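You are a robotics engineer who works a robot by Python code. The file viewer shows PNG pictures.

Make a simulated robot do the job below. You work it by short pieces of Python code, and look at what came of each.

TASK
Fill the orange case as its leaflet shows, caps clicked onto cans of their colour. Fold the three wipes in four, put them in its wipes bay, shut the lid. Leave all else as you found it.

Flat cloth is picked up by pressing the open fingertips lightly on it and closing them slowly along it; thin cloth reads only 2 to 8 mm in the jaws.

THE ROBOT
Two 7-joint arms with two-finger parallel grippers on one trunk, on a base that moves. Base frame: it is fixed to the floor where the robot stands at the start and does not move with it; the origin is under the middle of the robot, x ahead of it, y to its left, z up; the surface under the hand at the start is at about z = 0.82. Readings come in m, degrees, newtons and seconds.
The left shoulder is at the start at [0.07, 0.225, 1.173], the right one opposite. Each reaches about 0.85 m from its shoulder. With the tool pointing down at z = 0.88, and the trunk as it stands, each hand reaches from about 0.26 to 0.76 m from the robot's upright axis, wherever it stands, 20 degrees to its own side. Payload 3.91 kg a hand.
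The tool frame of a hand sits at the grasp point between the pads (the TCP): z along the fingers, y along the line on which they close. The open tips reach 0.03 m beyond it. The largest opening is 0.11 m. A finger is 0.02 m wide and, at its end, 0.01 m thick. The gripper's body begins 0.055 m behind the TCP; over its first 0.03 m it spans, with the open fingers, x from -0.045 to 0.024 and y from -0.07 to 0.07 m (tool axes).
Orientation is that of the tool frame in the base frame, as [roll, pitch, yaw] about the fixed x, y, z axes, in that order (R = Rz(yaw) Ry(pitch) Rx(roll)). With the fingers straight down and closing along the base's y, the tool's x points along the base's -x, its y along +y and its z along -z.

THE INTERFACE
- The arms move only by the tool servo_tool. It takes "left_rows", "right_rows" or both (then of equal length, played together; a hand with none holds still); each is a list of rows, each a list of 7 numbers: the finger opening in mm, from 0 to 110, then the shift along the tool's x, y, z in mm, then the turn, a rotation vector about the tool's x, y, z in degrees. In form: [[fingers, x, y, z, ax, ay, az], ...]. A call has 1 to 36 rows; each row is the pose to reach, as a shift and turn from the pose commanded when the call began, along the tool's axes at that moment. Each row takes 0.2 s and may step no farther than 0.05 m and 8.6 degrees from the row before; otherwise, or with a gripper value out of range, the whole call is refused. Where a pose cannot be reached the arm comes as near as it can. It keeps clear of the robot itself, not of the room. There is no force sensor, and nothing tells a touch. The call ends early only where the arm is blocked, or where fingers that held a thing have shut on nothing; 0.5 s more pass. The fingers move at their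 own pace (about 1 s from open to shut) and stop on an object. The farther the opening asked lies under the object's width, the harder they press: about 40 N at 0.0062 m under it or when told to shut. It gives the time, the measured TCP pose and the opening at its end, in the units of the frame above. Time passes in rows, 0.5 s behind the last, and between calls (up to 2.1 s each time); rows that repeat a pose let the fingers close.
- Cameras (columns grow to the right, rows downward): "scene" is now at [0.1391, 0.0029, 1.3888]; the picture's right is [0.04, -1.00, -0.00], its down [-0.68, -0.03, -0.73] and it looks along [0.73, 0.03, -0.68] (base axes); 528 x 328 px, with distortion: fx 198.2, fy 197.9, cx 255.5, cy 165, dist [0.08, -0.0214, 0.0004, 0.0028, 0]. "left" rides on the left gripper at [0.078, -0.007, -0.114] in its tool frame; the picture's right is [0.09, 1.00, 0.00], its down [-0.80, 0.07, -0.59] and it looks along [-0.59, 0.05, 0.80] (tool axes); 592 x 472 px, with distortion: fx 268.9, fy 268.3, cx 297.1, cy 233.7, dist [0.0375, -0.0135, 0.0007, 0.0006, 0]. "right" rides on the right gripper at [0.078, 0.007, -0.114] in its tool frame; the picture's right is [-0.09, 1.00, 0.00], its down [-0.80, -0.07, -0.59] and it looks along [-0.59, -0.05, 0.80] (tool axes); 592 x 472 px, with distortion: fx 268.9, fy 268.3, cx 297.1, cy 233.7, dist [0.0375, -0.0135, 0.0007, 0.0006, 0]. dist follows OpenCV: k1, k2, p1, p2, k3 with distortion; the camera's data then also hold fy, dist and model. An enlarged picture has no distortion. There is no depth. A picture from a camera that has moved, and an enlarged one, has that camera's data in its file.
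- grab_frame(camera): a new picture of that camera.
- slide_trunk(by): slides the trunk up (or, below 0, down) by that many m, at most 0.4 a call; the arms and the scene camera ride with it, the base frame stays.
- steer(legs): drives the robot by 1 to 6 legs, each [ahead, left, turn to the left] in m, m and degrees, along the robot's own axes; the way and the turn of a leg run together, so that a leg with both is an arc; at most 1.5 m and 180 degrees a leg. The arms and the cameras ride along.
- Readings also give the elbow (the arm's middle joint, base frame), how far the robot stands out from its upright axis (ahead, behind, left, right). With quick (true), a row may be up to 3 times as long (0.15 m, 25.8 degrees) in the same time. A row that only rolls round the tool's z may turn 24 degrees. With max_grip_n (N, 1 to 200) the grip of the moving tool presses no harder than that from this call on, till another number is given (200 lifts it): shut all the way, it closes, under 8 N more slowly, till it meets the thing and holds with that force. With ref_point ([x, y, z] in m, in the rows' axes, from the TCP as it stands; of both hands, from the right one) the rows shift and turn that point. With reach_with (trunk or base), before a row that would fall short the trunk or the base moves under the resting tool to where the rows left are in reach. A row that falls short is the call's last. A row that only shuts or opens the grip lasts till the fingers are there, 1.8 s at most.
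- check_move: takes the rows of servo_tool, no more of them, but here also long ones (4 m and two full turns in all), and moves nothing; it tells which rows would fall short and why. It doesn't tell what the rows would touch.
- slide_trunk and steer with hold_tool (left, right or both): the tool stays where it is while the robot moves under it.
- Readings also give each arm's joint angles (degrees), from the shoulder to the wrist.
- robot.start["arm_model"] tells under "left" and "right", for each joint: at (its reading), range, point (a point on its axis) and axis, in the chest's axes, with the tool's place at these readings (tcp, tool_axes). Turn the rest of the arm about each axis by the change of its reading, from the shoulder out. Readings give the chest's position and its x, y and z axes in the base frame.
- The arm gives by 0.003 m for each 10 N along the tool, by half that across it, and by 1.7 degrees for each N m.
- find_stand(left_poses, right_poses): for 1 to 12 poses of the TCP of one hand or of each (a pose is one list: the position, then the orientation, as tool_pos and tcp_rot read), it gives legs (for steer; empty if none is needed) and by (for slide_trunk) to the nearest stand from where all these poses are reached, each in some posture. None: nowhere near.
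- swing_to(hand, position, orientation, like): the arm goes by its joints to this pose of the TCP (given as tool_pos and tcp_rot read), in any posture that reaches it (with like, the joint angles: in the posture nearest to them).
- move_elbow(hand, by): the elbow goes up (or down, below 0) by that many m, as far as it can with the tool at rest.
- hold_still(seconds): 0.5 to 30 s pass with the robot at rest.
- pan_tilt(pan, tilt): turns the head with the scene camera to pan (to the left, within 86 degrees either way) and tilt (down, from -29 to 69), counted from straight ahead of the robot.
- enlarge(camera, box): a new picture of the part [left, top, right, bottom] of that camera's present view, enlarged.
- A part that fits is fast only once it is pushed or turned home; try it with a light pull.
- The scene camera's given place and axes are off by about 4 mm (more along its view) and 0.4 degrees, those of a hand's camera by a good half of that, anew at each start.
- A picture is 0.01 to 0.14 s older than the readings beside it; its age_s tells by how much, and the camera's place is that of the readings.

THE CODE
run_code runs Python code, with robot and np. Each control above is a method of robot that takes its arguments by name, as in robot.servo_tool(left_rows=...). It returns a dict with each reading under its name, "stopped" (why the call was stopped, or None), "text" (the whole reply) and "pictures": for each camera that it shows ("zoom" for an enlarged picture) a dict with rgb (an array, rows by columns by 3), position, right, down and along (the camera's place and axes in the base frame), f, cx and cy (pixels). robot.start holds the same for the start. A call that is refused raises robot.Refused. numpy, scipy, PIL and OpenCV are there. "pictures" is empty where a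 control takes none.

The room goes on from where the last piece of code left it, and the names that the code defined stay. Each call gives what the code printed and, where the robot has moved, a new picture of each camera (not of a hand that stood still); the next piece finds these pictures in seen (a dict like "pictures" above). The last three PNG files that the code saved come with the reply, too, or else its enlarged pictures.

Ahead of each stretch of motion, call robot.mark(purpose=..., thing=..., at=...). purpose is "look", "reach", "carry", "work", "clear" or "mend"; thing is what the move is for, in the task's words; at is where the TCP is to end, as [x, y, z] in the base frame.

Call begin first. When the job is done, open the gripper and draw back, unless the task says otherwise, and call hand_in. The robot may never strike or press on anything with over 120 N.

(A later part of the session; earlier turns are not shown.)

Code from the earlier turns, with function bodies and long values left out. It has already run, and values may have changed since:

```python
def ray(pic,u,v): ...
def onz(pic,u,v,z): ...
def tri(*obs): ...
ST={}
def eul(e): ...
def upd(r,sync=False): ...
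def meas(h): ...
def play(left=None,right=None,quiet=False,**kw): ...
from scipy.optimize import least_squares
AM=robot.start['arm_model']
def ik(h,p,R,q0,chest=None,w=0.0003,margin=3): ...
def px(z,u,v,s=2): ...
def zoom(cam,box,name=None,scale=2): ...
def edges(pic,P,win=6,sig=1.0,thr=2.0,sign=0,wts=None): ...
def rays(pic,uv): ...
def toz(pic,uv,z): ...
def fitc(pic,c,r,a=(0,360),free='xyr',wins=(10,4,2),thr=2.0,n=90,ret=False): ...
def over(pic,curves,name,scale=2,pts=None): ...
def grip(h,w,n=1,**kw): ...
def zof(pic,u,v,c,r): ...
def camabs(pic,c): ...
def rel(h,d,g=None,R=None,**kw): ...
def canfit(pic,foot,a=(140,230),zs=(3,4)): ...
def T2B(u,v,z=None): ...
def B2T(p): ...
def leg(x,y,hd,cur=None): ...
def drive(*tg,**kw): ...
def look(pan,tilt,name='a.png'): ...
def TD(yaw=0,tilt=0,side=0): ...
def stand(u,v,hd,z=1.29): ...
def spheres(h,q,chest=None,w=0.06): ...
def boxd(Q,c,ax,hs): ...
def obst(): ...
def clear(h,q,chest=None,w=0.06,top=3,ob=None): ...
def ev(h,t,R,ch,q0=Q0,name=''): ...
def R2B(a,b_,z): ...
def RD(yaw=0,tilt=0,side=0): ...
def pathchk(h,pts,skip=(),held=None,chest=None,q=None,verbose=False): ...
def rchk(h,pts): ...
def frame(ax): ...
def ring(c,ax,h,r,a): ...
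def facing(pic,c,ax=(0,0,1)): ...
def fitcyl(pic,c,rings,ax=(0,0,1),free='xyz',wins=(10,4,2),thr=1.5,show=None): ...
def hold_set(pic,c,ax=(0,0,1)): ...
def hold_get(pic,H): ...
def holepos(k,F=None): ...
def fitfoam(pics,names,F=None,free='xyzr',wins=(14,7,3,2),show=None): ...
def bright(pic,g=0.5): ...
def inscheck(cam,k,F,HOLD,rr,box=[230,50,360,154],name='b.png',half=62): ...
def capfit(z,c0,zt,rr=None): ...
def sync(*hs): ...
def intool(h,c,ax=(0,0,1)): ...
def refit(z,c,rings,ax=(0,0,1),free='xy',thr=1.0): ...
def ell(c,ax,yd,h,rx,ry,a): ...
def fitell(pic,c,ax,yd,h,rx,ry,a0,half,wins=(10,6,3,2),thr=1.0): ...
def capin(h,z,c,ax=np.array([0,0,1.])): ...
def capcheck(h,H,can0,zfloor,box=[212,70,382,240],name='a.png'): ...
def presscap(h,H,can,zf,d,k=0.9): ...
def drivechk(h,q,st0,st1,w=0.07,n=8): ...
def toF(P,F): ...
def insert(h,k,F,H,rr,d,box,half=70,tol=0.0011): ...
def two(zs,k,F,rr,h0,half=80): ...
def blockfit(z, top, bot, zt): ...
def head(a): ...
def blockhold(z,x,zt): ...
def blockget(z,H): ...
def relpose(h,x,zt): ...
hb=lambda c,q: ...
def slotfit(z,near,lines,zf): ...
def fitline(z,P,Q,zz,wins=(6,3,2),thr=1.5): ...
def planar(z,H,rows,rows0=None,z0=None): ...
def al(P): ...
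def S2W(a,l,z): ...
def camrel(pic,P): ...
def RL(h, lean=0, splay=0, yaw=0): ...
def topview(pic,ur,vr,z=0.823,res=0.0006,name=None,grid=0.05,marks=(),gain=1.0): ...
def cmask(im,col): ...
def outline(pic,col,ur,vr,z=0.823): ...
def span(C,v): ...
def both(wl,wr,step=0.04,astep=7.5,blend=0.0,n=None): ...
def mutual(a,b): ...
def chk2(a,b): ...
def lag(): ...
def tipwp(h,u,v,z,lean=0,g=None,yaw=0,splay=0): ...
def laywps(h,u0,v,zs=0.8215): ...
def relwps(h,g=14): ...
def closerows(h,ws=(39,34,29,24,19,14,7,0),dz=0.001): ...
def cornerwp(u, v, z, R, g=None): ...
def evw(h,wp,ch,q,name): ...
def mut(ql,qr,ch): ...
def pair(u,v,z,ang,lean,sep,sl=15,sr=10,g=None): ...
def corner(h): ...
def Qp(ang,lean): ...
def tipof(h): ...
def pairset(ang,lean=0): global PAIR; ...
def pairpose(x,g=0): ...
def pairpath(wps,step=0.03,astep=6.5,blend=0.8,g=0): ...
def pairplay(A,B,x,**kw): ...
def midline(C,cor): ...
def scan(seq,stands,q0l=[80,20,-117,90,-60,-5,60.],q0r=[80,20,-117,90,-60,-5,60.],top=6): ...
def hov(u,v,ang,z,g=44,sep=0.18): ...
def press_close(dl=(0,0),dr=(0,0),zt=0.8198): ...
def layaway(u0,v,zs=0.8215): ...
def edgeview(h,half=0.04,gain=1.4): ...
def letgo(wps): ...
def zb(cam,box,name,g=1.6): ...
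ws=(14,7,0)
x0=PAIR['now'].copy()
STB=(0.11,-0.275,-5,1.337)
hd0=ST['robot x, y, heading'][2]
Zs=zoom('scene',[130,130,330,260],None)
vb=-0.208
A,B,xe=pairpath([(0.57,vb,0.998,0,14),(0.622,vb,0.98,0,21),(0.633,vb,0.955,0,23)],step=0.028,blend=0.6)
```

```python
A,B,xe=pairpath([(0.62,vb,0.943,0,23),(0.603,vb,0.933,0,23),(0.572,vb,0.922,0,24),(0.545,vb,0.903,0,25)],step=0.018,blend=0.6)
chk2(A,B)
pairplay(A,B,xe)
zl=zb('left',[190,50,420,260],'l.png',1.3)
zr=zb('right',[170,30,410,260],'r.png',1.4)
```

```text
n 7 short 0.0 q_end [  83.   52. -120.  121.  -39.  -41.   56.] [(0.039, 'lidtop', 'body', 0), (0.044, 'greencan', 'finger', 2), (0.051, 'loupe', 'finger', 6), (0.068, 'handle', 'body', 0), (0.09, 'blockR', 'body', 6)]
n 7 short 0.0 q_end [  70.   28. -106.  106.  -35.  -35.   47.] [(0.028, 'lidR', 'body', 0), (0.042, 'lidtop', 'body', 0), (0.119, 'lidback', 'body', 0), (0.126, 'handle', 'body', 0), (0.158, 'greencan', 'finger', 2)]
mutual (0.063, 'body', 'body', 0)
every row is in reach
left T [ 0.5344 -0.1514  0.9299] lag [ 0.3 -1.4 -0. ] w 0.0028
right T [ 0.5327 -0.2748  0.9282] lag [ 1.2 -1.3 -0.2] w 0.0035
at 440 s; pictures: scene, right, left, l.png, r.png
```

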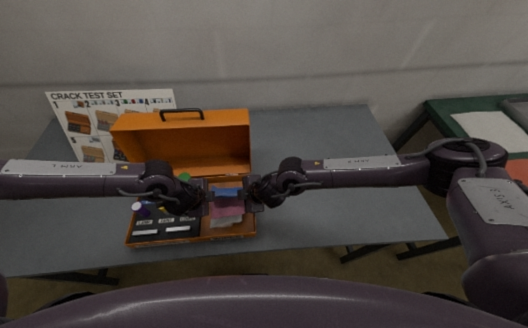

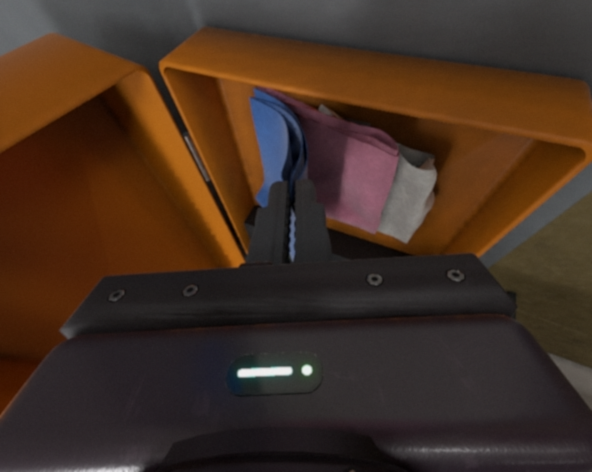

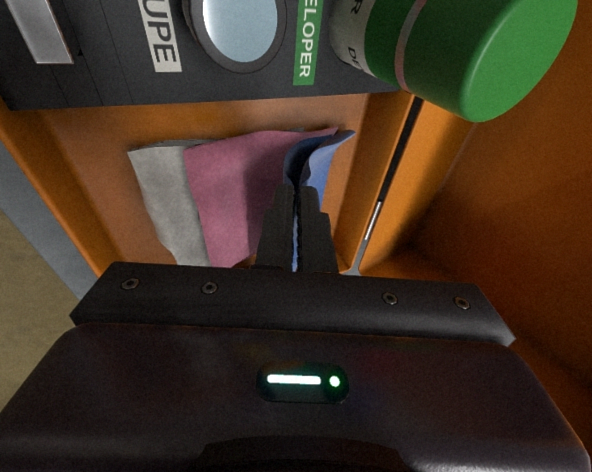

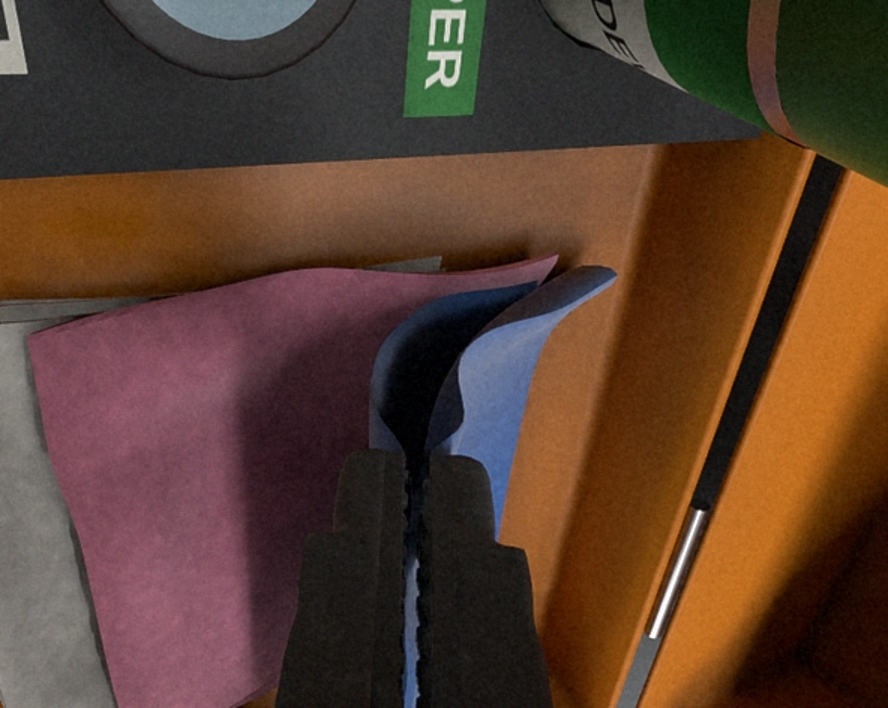

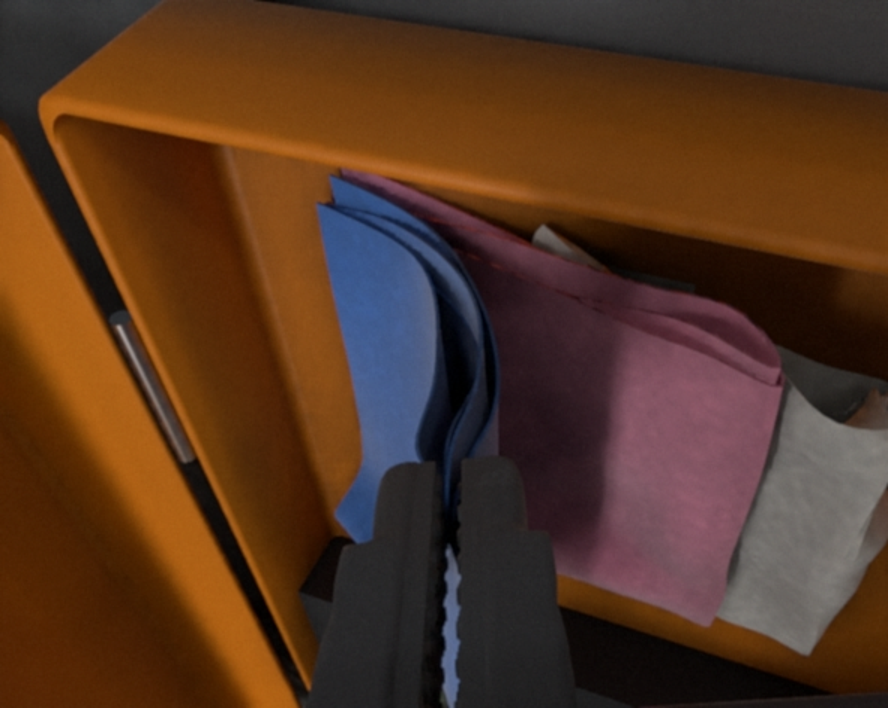

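```python
A,B,xe=pairpath([(0.52,vb,0.879,0,27),(0.509,vb,0.861,0,28)],step=0.018,blend=0.5)
pairplay(A,B,xe)
robot.mark(purpose='clear',thing='blue wipe in the bay',at=list(T2B(0.475,-0.15,0.975)))
letgo([(0.495,vb,0.877,0,28),(0.482,vb,0.906,0,22),(0.478,vb,0.945,0,8)])
zoom('scene',[170,160,290,250],'s.png');
zl=zoom('left',[200,50,480,270],'l.png')
zr=zoom('right',[120,40,400,250],'r.png')
```

```text
left T [ 0.497  -0.1517  0.8877] lag [ 0.3 -1.7  0.3] w 0.0028
right T [ 0.4948 -0.2742  0.8864] lag [ 0.6 -0.8  0.7] w 0.0032
n 6 short 0.0 q_end [  86.   54. -112.  127.  -62.  -22.   72.] [(0.048, 'loupe', 'finger', 0), (0.066, 'blockR', 'finger', 0), (0.083, 'greencan', 'body', 0), (0.088, 'paint', 'cam', 0), (0.109, 'blockL', 'cam', 0)]
n 6 short 0.0 q_end [ 73.  28. -98. 113. -57. -21.  67.] [(0.14, 'lidR', 'finger', 0), (0.159, 'lidtop', 'body', 5), (0.16, 'loupe', 'finger', 0), (0.181, 'blockR', 'finger', 1), (0.181, 'greencan', 'finger', 0)]
mutual (0.063, 'body', 'body', 0)
every row is in reach
left T [ 0.4762 -0.1518  0.9743] lag [ 0.7 -1.8  0.4] w 0.0437
right T [ 0.4732 -0.2751  0.9737] lag [ 0.7 -1.7  0.5] w 0.0437
at 444 s; pictures: scene, right, left, s.png, l.png, r.png
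```

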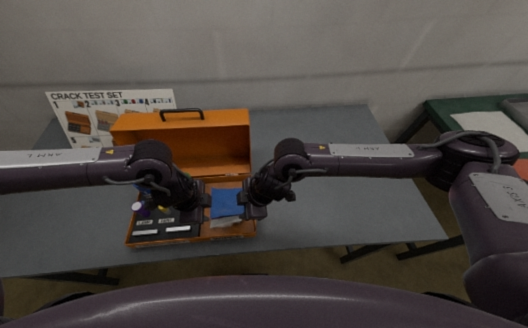

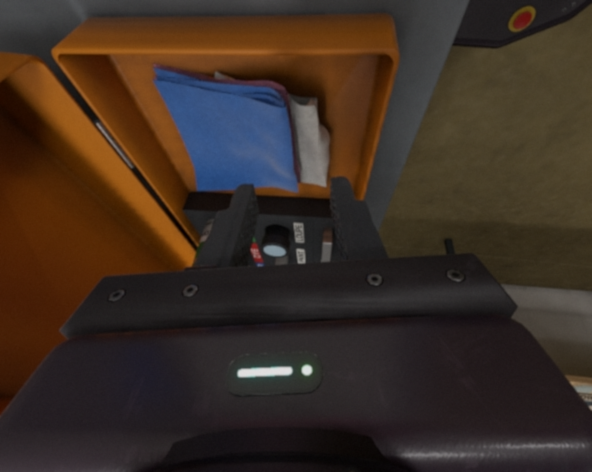

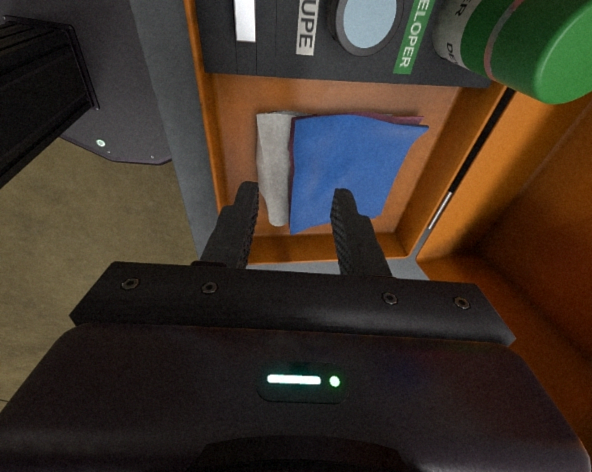

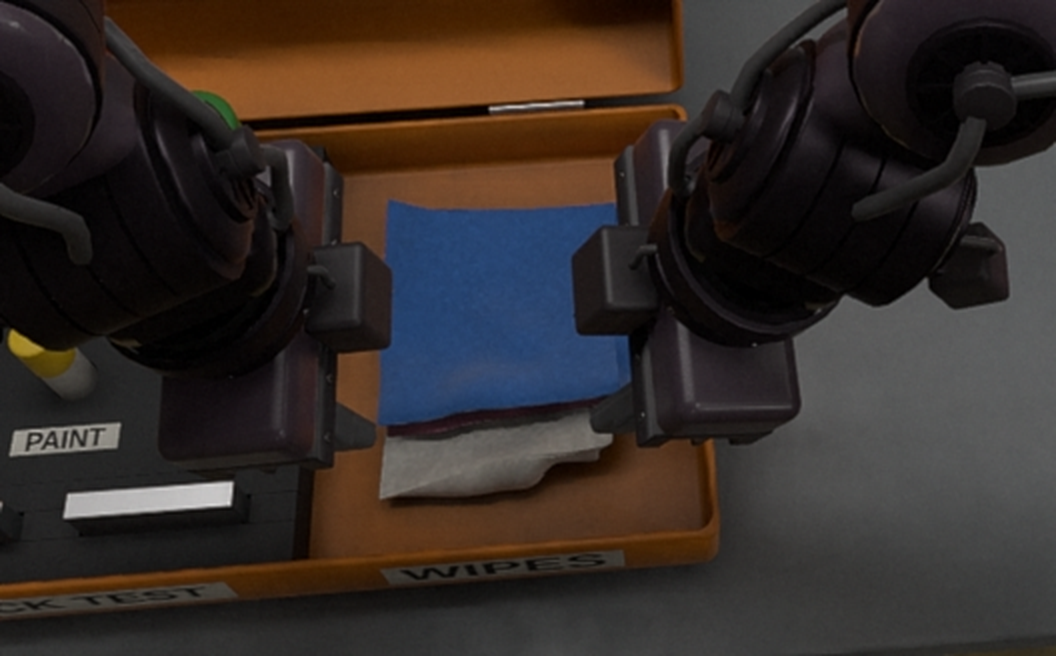

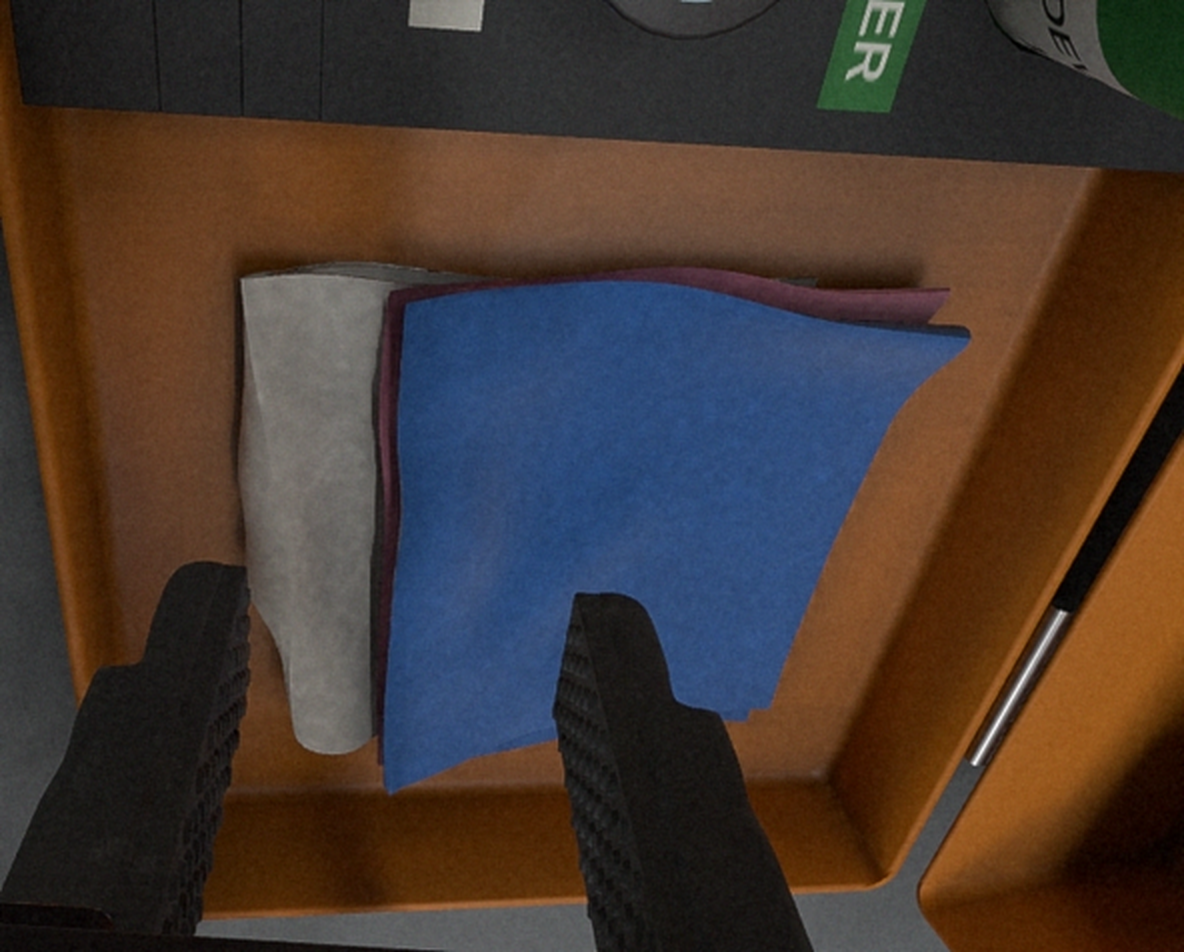

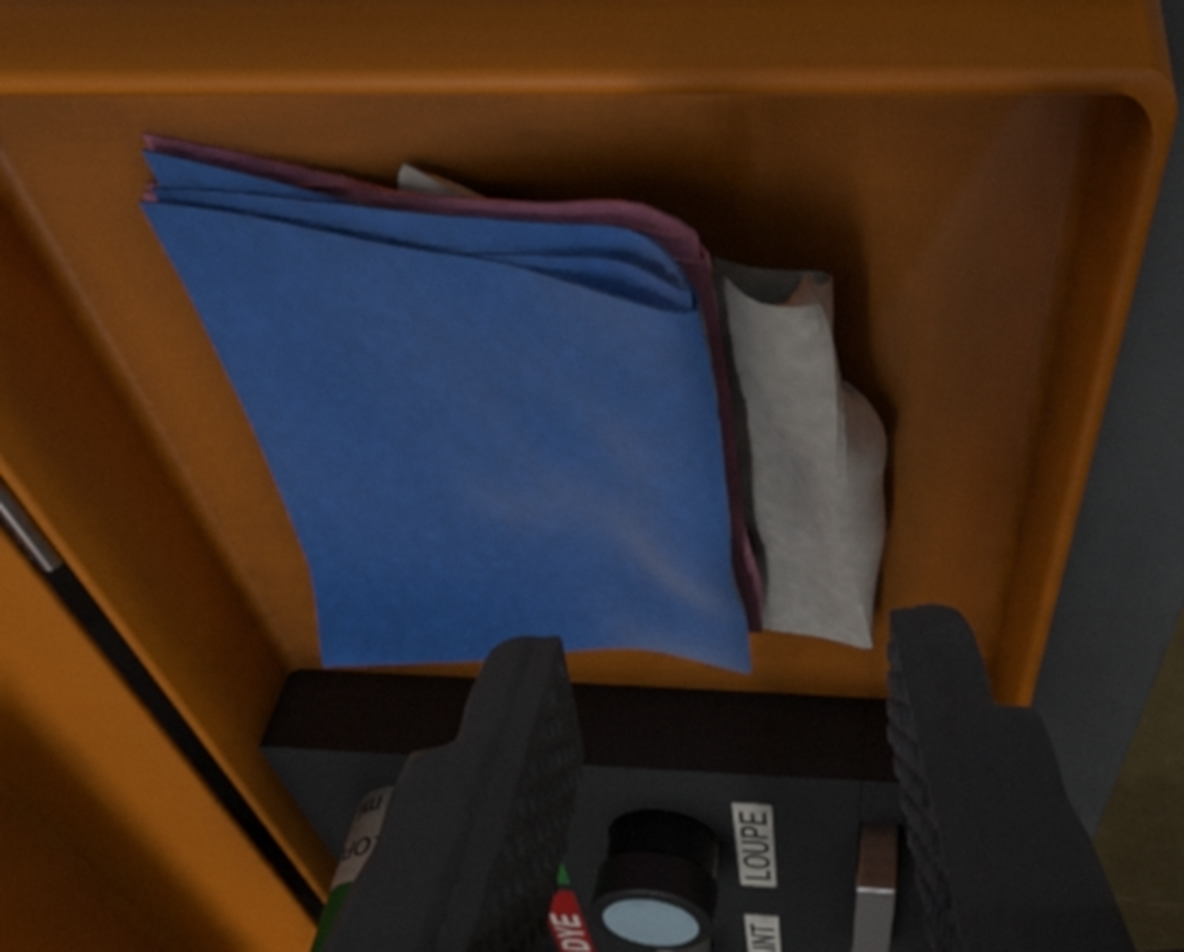

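```python
for nm,obs in [('blue near R',[px(zl,390,794),px(zr,695,311)]),('blue near L',[px(zl,407,306),px(zr,750,671)]),('blue far L',[px(zl,970,336),px(zr,322,667)]),('white near R',[px(zl,300,745),px(zr,825,305)])]:
    P,e=tri(*obs);print(nm,np.round(B2T(P),3),e)
zh=zoom('scene',[140,95,260,170],None)
over(zh,[[T2B(0.737,-0.041,1.122),T2B(0.737,-0.155,1.122)],[T2B(0.693,0.11,1.091),T2B(0.693,-0.307,1.091),T2B(0.785,-0.307,1.076),T2B(0.785,0.11,1.076)]],'h.png')
def lidpt(th,d,n,v): 
    t=np.radians(th);return np.array([HU-d*np.cos(t)+n*np.sin(t),v,HZ+d*np.sin(t)+n*np.cos(t)])
HU,HZ=0.656,0.8655
print(lidpt(99.5,0.267,0.0385,-0.1),lidpt(0,0.267,0.0385,-0.1))
for st in [None]:
    q=np.array(ST['left_joint angles'])
    for th,ln in [(99.5,20),(80,28),(60,38),(40,48),(20,57),(0,66)]:
        b_=lidpt(th,0.267,0.0385,-0.1);R=RL('left',ln)
        q=evw('left',(T2B(*b_)-R.apply([0,0,0.017]),R),None,q,f'{th}')
```

```text
blue near R [ 0.494 -0.266  0.865] [0.2, 0.2]
blue near L [ 0.492 -0.148  0.847] [0.5, 0.5]
blue far L [ 0.613 -0.149  0.852] [0.9, 0.9]
white near R [ 0.472 -0.26   0.853] [0.0, 0.0]
[ 0.738  -0.1     1.1225] [ 0.389 -0.1    0.904]
  99.5       [ 103.   42. -101.   87.  -75.   -5.   50.] OK  margin 9 [(-0.009, 'handle', 'finger')]
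  80         [ 106.   55. -100.  117.  -78.  -16.   65.] OK  margin 6 [(0.044, 'lidtop', 'finger')]
  60         [ 103.   62. -101.  141.  -81.  -33.   82.] short 0.005 0.8 margin 3 [(0.112, 'lidtop', 'finger')]
  40         [ 21.  54. -52. 141. -81. -90.  62.] short 0.052 6.1 margin 3 [(0.17, 'lidtop', 'finger')]
  20         [  59.   52. -121.  141.  -74. -112.   97.] short 0.006 0.0 margin 3 [(0.265, 'lidtop', 'finger')]
  0          [  63.   31. -144.  124.  -51. -112.  101.] short 0.015 8.3 margin 3 [(0.221, 'lidtop', 'upper')]
at 444 s; pictures: h.png
```

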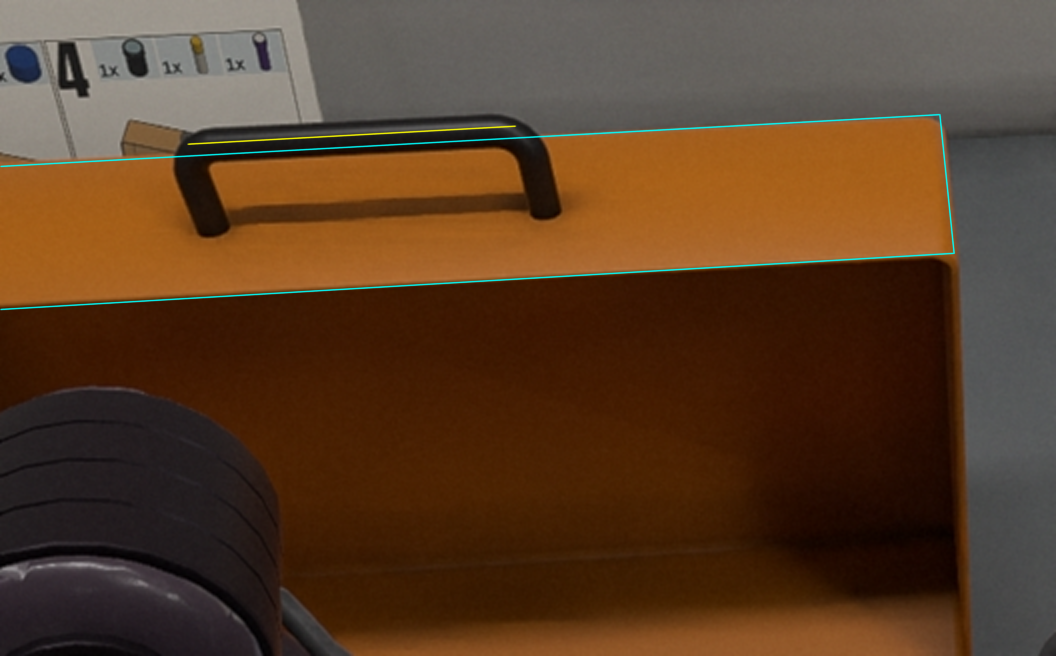

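```python
def lidwp(h,th,ln,v=-0.098,dep=0.017,g=None,sp=0):
    R=RL(h,ln,sp);return (T2B(*lidpt(th,0.267,0.0385,v))-R.apply([0,0,dep]),R,g)
def lidscan(h,stands,leans,top=10):
    out=[]
    for st in stands:
        ch=stand(*st)
        for l0,l1 in leans:
            q=np.array(ST[h+'_joint angles'],float);bad=0;worst=(999,)
            for th in(99.5,80,60,40,20,0):
                wp=lidwp(h,th,l1+(l0-l1)*th/99.5);q,e,a_=ik(h,wp[0],wp[1],q,ch,w=0.0001);bad=max(bad,e+a_/500)
                rg=np.array(AM[h]['range']);mg=np.minimum(q-rg[:,0],rg[:,1]-q);mg[2]+=15;mg[3]=min(mg[3],q[3]-20)
                worst=min(worst,(round(mg.min()),th,int(mg.argmin())+1))
            out.append((round(bad,3),-worst[0],st,(l0,l1),worst))
    for o in sorted(out)[:top]: print(h,o)
lidscan('left',[(0.11,-0.2765,-4.7,1.337),(0.03,-0.2765,-4.7,1.337),(-0.03,-0.2765,-4.7,1.337),(0.03,-0.33,-4.7,1.337),(0.03,-0.2765,-4.7,1.40),(0.11,-0.2765,-4.7,1.43)],[(20,50),(30,50),(30,60)],top=18)
lidscan('right',[(0.11,-0.2765,-4.7,1.337),(0.11,-0.2765,15,1.337),(0.08,-0.15,10,1.337)],[(30,50),(30,60)])
```

```text
left (np.float64(0.0), -5, (0.03, -0.2765, -4.7, 1.4), (30, 60), (5, 20, 5))
left (np.float64(0.001), -3, (0.03, -0.2765, -4.7, 1.337), (30, 60), (3, 20, 5))
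left (np.float64(0.001), -3, (0.11, -0.2765, -4.7, 1.43), (30, 60), (3, 0, 6))
left (np.float64(0.003), -3, (0.11, -0.2765, -4.7, 1.43), (20, 50), (3, 40, 4))
left (np.float64(0.004), -3, (0.03, -0.2765, -4.7, 1.337), (20, 50), (3, 0, 5))
left (np.float64(0.004), -3, (0.03, -0.2765, -4.7, 1.337), (30, 50), (3, 0, 5))
left (np.float64(0.004), -3, (0.11, -0.2765, -4.7, 1.43), (30, 50), (3, 40, 4))
left (np.float64(0.008), -3, (0.03, -0.33, -4.7, 1.337), (30, 50), (3, 20, 4))
left (np.float64(0.008), -3, (0.03, -0.33, -4.7, 1.337), (30, 60), (3, 0, 2))
left (np.float64(0.011), -3, (0.03, -0.33, -4.7, 1.337), (20, 50), (3, 20, 4))
left (np.float64(0.013), -3, (-0.03, -0.2765, -4.7, 1.337), (30, 60), (3, 0, 5))
left (np.float64(0.013), -3, (0.03, -0.2765, -4.7, 1.4), (20, 50), (3, 0, 5))
left (np.float64(0.013), -3, (0.03, -0.2765, -4.7, 1.4), (30, 50), (3, 0, 5))
left (np.float64(0.02), -10, (-0.03, -0.2765, -4.7, 1.337), (20, 50), (10, 20, 4))
left (np.float64(0.02), -10, (-0.03, -0.2765, -4.7, 1.337), (30, 50), (10, 20, 4))
left (np.float64(0.058), -3, (0.11, -0.2765, -4.7, 1.337), (20, 50), (3, 0, 5))
left (np.float64(0.063), -3, (0.11, -0.2765, -4.7, 1.337), (30, 50), (3, 0, 5))
left (np.float64(0.065), -3, (0.11, -0.2765, -4.7, 1.337), (30, 60), (3, 0, 6))
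right (np.float64(0.043), -3, (0.11, -0.2765, -4.7, 1.337), (30, 50), (3, 20, 6))
right (np.float64(0.044), -3, (0.08, -0.15, 10, 1.337), (30, 50), (3, 0, 5))
right (np.float64(0.05), -3, (0.11, -0.2765, -4.7, 1.337), (30, 60), (3, 0, 2))
right (np.float64(0.064), -3, (0.11, -0.2765, 15, 1.337), (30, 50), (3, 0, 2))
right (np.float64(0.07), -3, (0.11, -0.2765, 15, 1.337), (30, 60), (3, 0, 6))
right (np.float64(0.072), -3, (0.08, -0.15, 10, 1.337), (30, 60), (3, 0, 2))
at 444 s; pictures: none, as the robot has not moved
```

```python
def lidcost(h,st,leans,sp):
    ch=stand(*st);q=np.array(ST[h+'_joint angles'],float);bad=0;worst=(999,);qs=[]
    for th in(99.5,75,50,25,0):
        wp=lidwp(h,th,np.interp(th,[0,50,99.5],leans[::-1]),sp=sp);q,e,a_=ik(h,wp[0],wp[1],q,ch,w=0.0001,margin=8);bad=max(bad,e+a_/500);qs.append(q)
    return bad,np.array(qs)
import itertools,time
t0=time.time();res=[]
for st in [(0.11,-0.2765,-4.7,1.337),(0.05,-0.2765,-4.7,1.337),(0.05,-0.2765,-4.7,1.41),(0.11,-0.2765,-4.7,1.42),(0.06,-0.38,-4.7,1.337),(0.05,-0.18,-4.7,1.337)]:
    for leans in [(25,35,55),(25,50,70),(35,60,80)]:
        for sp in(-15,0,15,30):
            bad,qs=lidcost('left',st,leans,sp);res.append((round(bad,4),round(float(np.abs(np.diff(qs,axis=0)).max())),st,leans,sp))
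print(time.time()-t0)
for r_ in sorted(res)[:20]: print(r_)
```

```text
11.163213014602661
(np.float64(0.0), 41, (0.05, -0.2765, -4.7, 1.41), (35, 60, 80), 30)
(np.float64(0.0), 43, (0.05, -0.2765, -4.7, 1.41), (25, 35, 55), 30)
(np.float64(0.0), 43, (0.11, -0.2765, -4.7, 1.42), (35, 60, 80), 30)
(np.float64(0.0), 45, (0.05, -0.2765, -4.7, 1.41), (25, 50, 70), 30)
(np.float64(0.0), 59, (0.05, -0.2765, -4.7, 1.41), (35, 60, 80), 15)
(np.float64(0.0), 61, (0.06, -0.38, -4.7, 1.337), (35, 60, 80), 30)
(np.float64(0.0), 63, (0.05, -0.2765, -4.7, 1.41), (25, 50, 70), 15)
(np.float64(0.0), 66, (0.05, -0.2765, -4.7, 1.41), (25, 35, 55), 15)
(np.float64(0.0), 66, (0.06, -0.38, -4.7, 1.337), (25, 35, 55), 30)
(np.float64(0.0), 67, (0.06, -0.38, -4.7, 1.337), (25, 50, 70), 30)
(np.float64(0.0), 73, (0.11, -0.2765, -4.7, 1.42), (25, 35, 55), -15)
(np.float64(0.0001), 131, (0.11, -0.2765, -4.7, 1.42), (25, 50, 70), 30)
(np.float64(0.0002), 51, (0.11, -0.2765, -4.7, 1.42), (25, 35, 55), 30)
(np.float64(0.0012), 135, (0.05, -0.2765, -4.7, 1.337), (35, 60, 80), 30)
(np.float64(0.0028), 66, (0.05, -0.18, -4.7, 1.337), (25, 35, 55), 0)
(np.float64(0.0067), 176, (0.05, -0.2765, -4.7, 1.337), (25, 50, 70), 30)
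(np.float64(0.0068), 104, (0.05, -0.18, -4.7, 1.337), (25, 50, 70), 30)
(np.float64(0.0085), 186, (0.06, -0.38, -4.7, 1.337), (25, 50, 70), 15)
(np.float64(0.009), 134, (0.06, -0.38, -4.7, 1.337), (35, 60, 80), 15)
(np.float64(0.0104), 78, (0.11, -0.2765, -4.7, 1.42), (35, 60, 80), 15)
at 444 s; pictures: none, as the robot has not moved
```

```python
res=[]
for z_ in(1.42,1.435):
  st=(0.1102,-0.2765,-4.7,z_)
  for leans in [(26,45,70),(28,55,78),(32,60,80),(32,62,88),(26,38,62)]:
    for sp in(20,26,32):
        bad,qs=lidcost('left',st,leans,sp);res.append((round(bad,4),round(float(np.abs(np.diff(qs,axis=0)).max())),z_,leans,sp,np.round(qs).tolist()))
for r_ in sorted(res)[:8]: print(r_)
```

```text
(np.float64(0.0), 42, 1.42, (32, 60, 80), 32, [[86.0, 62.0, -103.0, 93.0, -31.0, 8.0, 28.0], [81.0, 85.0, -108.0, 123.0, -13.0, -8.0, 15.0], [63.0, 92.0, -126.0, 134.0, 29.0, -8.0, -20.0], [35.0, 71.0, -131.0, 117.0, 70.0, 2.0, -35.0], [-2.0, 49.0, -97.0, 81.0, 76.0, 18.0, -32.0]])
(np.float64(0.0), 43, 1.435, (28, 55, 78), 32, [[86.0, 60.0, -103.0, 89.0, -33.0, 11.0, 29.0], [81.0, 83.0, -107.0, 121.0, -17.0, -6.0, 18.0], [64.0, 92.0, -125.0, 132.0, 23.0, -9.0, -15.0], [36.0, 70.0, -130.0, 116.0, 66.0, 1.0, -32.0], [-1.0, 48.0, -99.0, 78.0, 76.0, 16.0, -29.0]])
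(np.float64(0.0), 43, 1.435, (32, 60, 80), 32, [[85.0, 62.0, -104.0, 92.0, -29.0, 8.0, 27.0], [79.0, 84.0, -109.0, 122.0, -10.0, -8.0, 13.0], [61.0, 89.0, -126.0, 131.0, 32.0, -7.0, -21.0], [33.0, 68.0, -130.0, 113.0, 70.0, 2.0, -34.0], [-3.0, 47.0, -95.0, 76.0, 76.0, 19.0, -30.0]])
(np.float64(0.0), 45, 1.42, (28, 55, 78), 32, [[87.0, 60.0, -102.0, 90.0, -35.0, 11.0, 30.0], [83.0, 84.0, -106.0, 122.0, -20.0, -6.0, 20.0], [67.0, 95.0, -125.0, 135.0, 20.0, -9.0, -15.0], [38.0, 73.0, -132.0, 119.0, 65.0, 1.0, -34.0], [0.0, 51.0, -101.0, 82.0, 76.0, 16.0, -31.0]])
(np.float64(0.0), 47, 1.42, (32, 62, 88), 32, [[86.0, 62.0, -103.0, 93.0, -31.0, 8.0, 28.0], [80.0, 85.0, -108.0, 123.0, -12.0, -8.0, 13.0], [62.0, 91.0, -127.0, 133.0, 33.0, -7.0, -22.0], [32.0, 67.0, -130.0, 113.0, 75.0, 5.0, -37.0], [-11.0, 43.0, -82.0, 72.0, 76.0, 30.0, -33.0]])
(np.float64(0.0), 48, 1.435, (28, 55, 78), 26, [[87.0, 59.0, -104.0, 91.0, -37.0, 4.0, 32.0], [83.0, 81.0, -108.0, 123.0, -20.0, -15.0, 21.0], [64.0, 90.0, -126.0, 135.0, 28.0, -19.0, -18.0], [33.0, 67.0, -130.0, 117.0, 72.0, -6.0, -36.0], [-6.0, 46.0, -93.0, 79.0, 76.0, 14.0, -33.0]])
(np.float64(0.0), 48, 1.435, (32, 62, 88), 32, [[85.0, 62.0, -104.0, 92.0, -29.0, 8.0, 27.0], [79.0, 84.0, -109.0, 122.0, -9.0, -8.0, 12.0], [59.0, 88.0, -127.0, 130.0, 36.0, -6.0, -23.0], [30.0, 65.0, -128.0, 109.0, 76.0, 4.0, -35.0], [-12.0, 40.0, -80.0, 67.0, 76.0, 32.0, -31.0]])
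(np.float64(0.0), 49, 1.435, (26, 45, 70), 32, [[86.0, 59.0, -103.0, 88.0, -36.0, 13.0, 30.0], [83.0, 81.0, -106.0, 119.0, -25.0, -3.0, 24.0], [70.0, 95.0, -120.0, 134.0, 4.0, -11.0, -2.0], [42.0, 77.0, -131.0, 122.0, 54.0, -3.0, -27.0], [12.0, 51.0, -116.0, 85.0, 76.0, 5.0, -26.0]])
at 444 s; pictures: none, as the robot has not moved
```

```python
robot.mark(purpose='reach',thing='handle of the lid',at=list(lidwp('left',99.5,28,sp=30)[0]))
r=upd(robot.slide_trunk(by=0.092),True);sync('left','right');lag();print(ST['chest position'],r['stopped'])
LE=lambda th:float(np.interp(th,[0,50,99.5],[72,50,28]))
pre=lidwp('left',99.5,28,dep=0.062,g=32,sp=30)
a,b=both([(T2B(0.58,-0.09,1.16),RL('left',20,22),36),pre],[(T2B(0.45,-0.53,1.07),RL('right',0,8),44)],blend=0.8)
chk2(a,b)
```

```text
left T [ 0.4763 -0.1512  1.0652] lag [0. 0. 0.] w 0.0437
right T [ 0.4734 -0.275   1.0651] lag [0. 0. 0.] w 0.0437
[0.1473, -0.2627, 1.4348] None
n 9 short 0.0 q_end [  90.   67. -101.   97.  -40.   10.   29.] [(0.023, 'handle', 'finger', 8), (0.038, 'lidtop', 'finger', 7), (0.087, 'lidback', 'finger', 8), (0.111, 'lidL', 'cam', 8), (0.131, 'greencan', 'finger', 0)]
n 9 short 0.0 q_end [ 79.  65. -99. 121. -69.  -9.  48.] [(0.163, 'lidR', 'body', 0), (0.163, 'lidtop', 'body', 0), (0.221, 'greencan', 'finger', 0), (0.233, 'handle', 'body', 0), (0.24, 'loupe', 'finger', 0)]
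mutual (0.089, 'body', 'body', 0)
every row is in reach
at 446 s; pictures: scene, right, left
```

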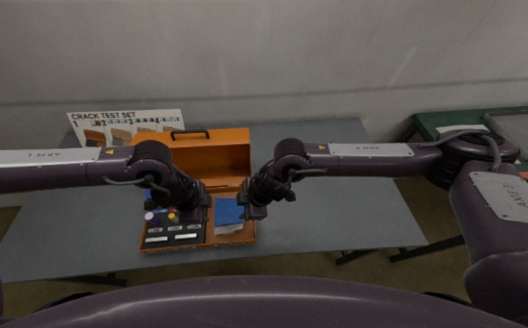

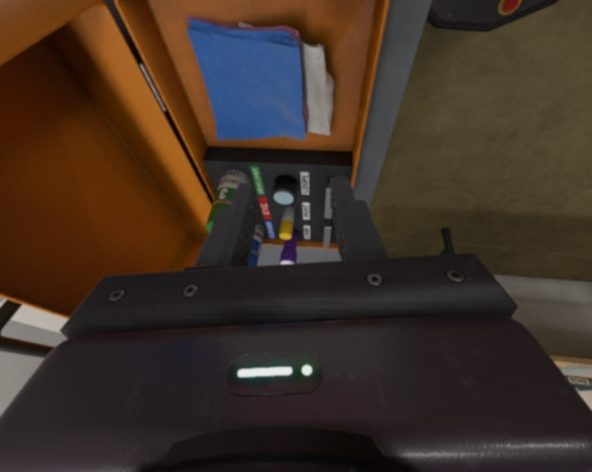

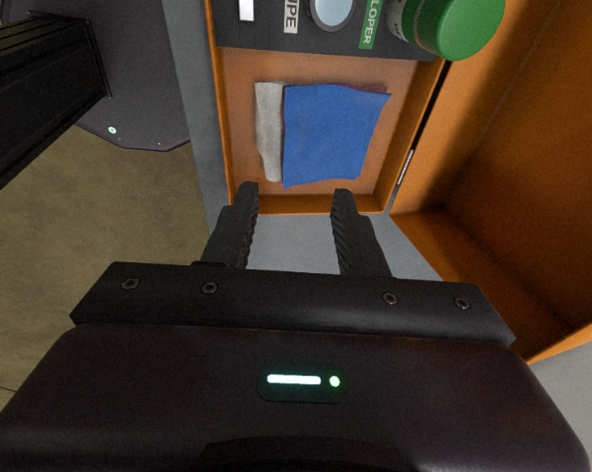

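```python
play(left=a,right=b,quiet=True);lag()
zc=zoom('scene',[125,160,275,260],'s.png')
zl=zoom('left',[170,60,430,270],None)
over(zl,[[T2B(0.737,-0.041,1.122),T2B(0.737,-0.155,1.122)],[T2B(0.693,0.11,1.091),T2B(0.693,-0.307,1.091),T2B(0.785,-0.307,1.076),T2B(0.785,0.11,1.076)]],'h.png')
```

```text
left T [ 0.7132 -0.0674  1.1704] lag [ 0.4 -0.4  0.5] w 0.0329
right T [ 0.45   -0.5305  1.0701] lag [ 0.  -0.5  0.1] w 0.0437
at 448 s; pictures: scene, right, left, s.png, h.png
```

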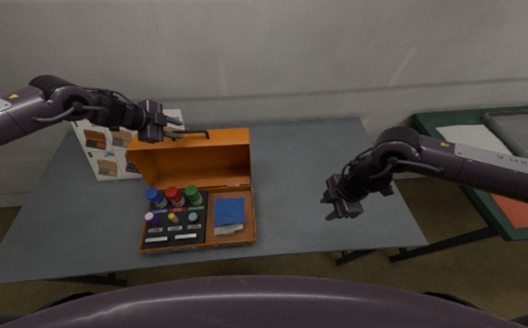

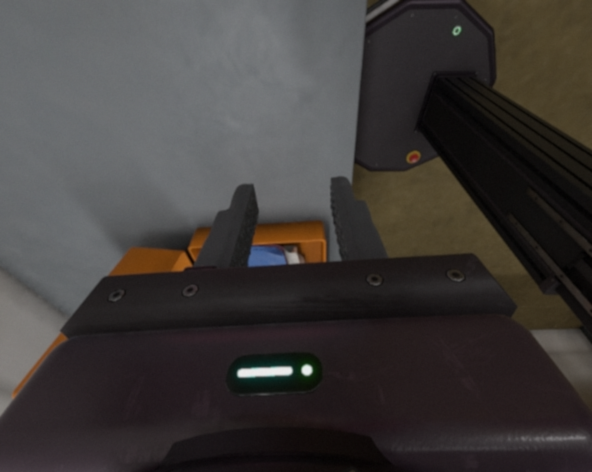

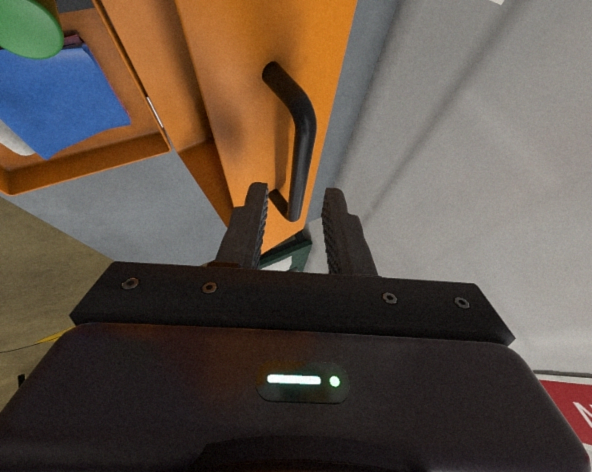

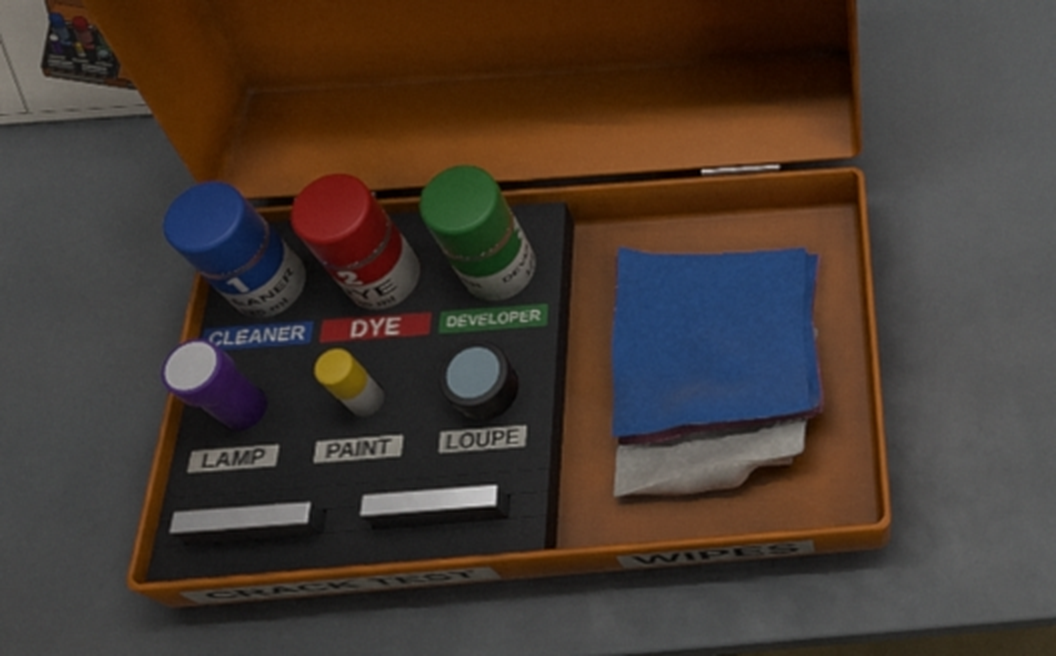

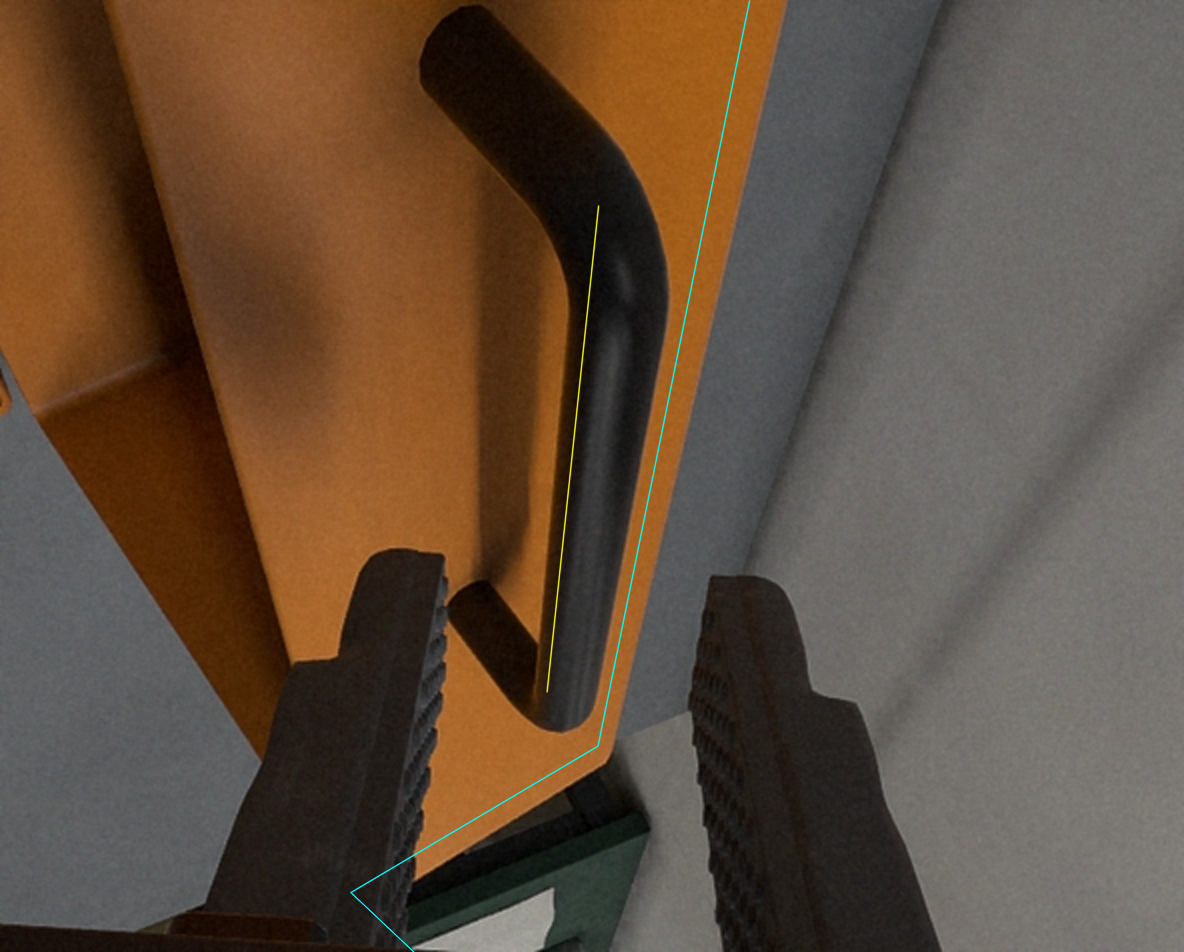

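```python
zh=zoom('scene',[160,120,220,157],'s.png')
zk=zoom('left',[100,50,220,146],'l.png')
def planeof(pic,p,q):
    o,r1=ray(pic,*p);_,r2=ray(pic,*q);n=np.cross(r1,r2);n/=np.linalg.norm(n);return o,n
oL,nL=planeof(zl,px(zl,616,330)[1:],px(zl,570,690)[1:])
for u_ in(0.737,0.740,0.742,0.745):
    zz_=least_squares(lambda x:(T2B(u_,-0.1,x[0])-oL)@nL,[1.12]).x[0];print(u_,round(zz_,4))
# bar diameter check and feet
for zf in(1.083,1.086):
    print('feet',B2T(onz(*px(zl,452,38),zf)),B2T(onz(*px(zl,468,600),zf)))
for y,xa,xb in[(330,567,665),(500,553,632),(680,538,601)]:
    o,r1=ray(*px(zl,xa,y));_,r2=ray(*px(zl,xb,y));ang=np.arccos(r1@r2/np.linalg.norm(r1)/np.linalg.norm(r2));rm=(r1+r2)/np.linalg.norm(r1+r2)
    P=o+rm*(1.123-o[2])/rm[2];print(B2T(P),'dia',ang*np.linalg.norm(P-o))
```

```text
0.737 1.1299
0.74 1.125
0.742 1.1217
0.745 1.1168
feet [ 0.7359 -0.0473  1.083 ] [ 0.7369 -0.1787  1.083 ]
feet [ 0.7346 -0.0451  1.086 ] [ 0.7356 -0.1736  1.086 ]
[ 0.7409 -0.0602  1.123 ] dia 0.012279756875758028
[ 0.7409 -0.0948  1.123 ] dia 0.0119349638783816
[ 0.7412 -0.1516  1.123 ] dia 0.012178766177245538
at 448 s; pictures: s.png, l.png
```

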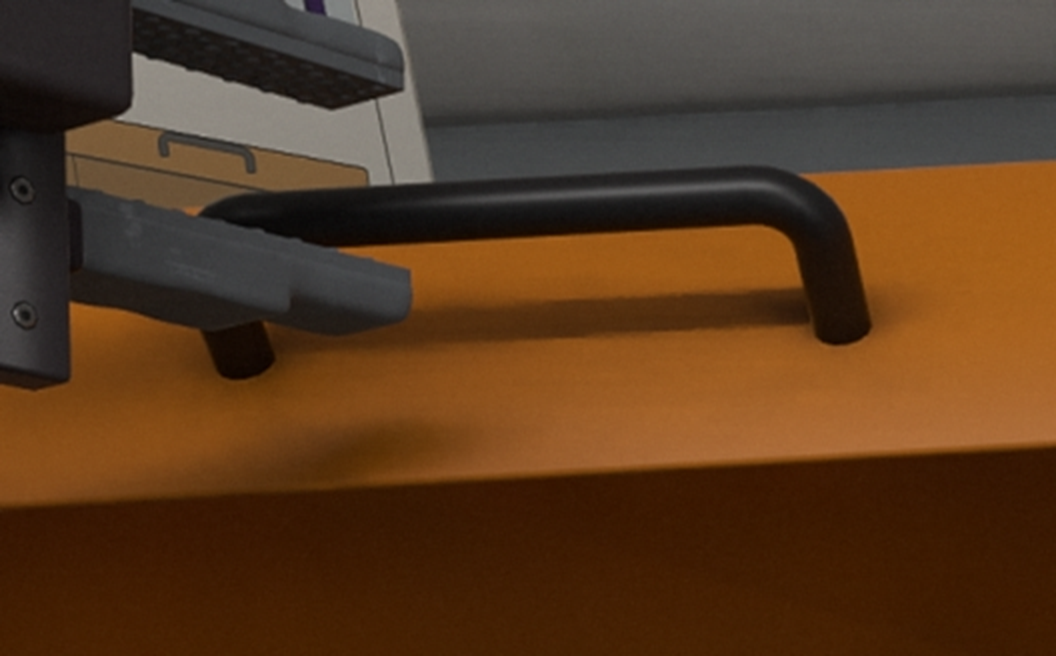

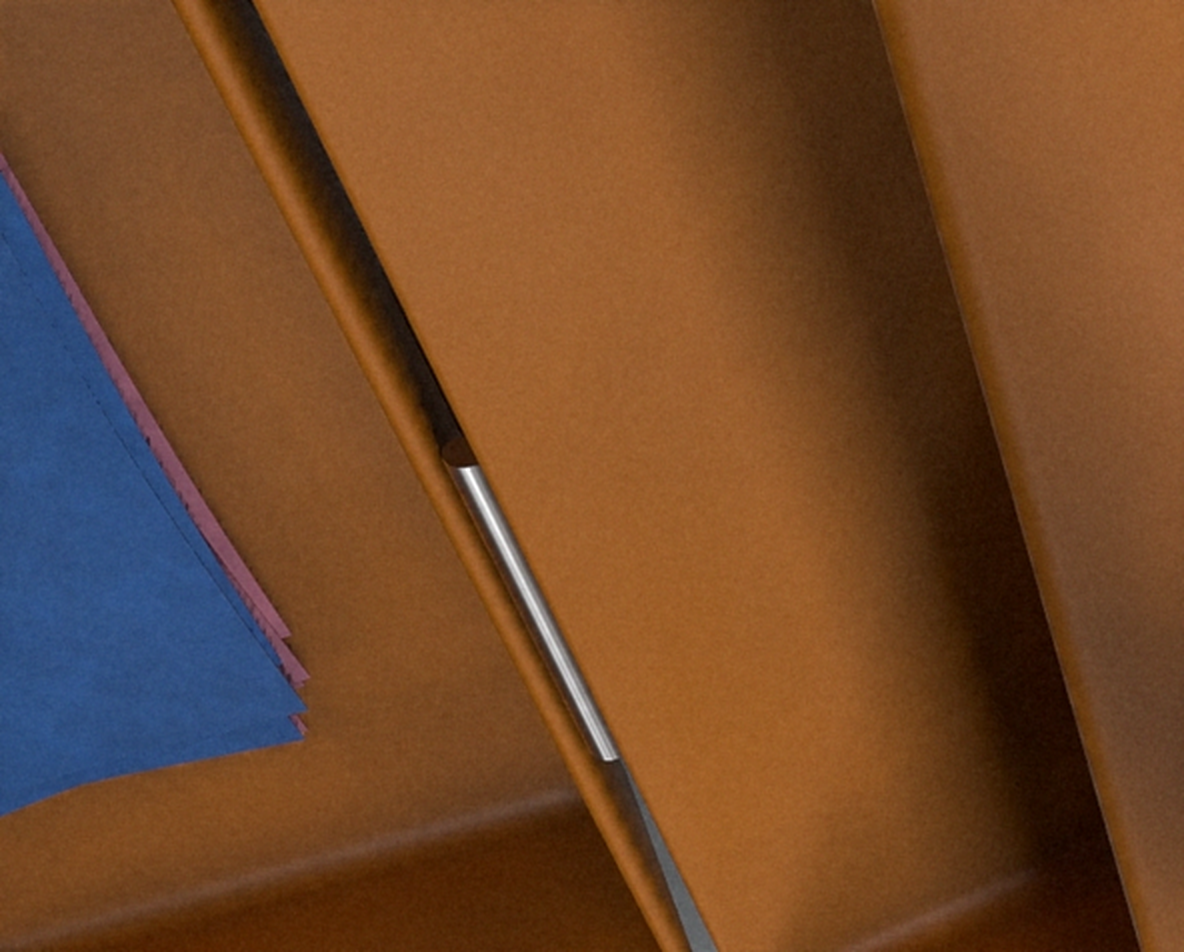

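```python
print(HU,HZ)
print(B2T(meas('left')[0]) if isinstance(meas('left'),tuple) else meas('left'))
a=robot.grab_frame(camera='left'); b=robot.grab_frame(camera='scene')
from PIL import Image
Image.fromarray(a['pictures']['left']['rgb']).resize((1184,944),Image.LANCZOS).save('l0.png')
Image.fromarray(b['pictures']['scene']['rgb']).resize((1056,656),Image.LANCZOS).save('s0.png')
```

```text
0.656 0.8655
[ 0.7132 -0.0674  1.1704]
at 448 s; pictures: l0.png, s0.png
```

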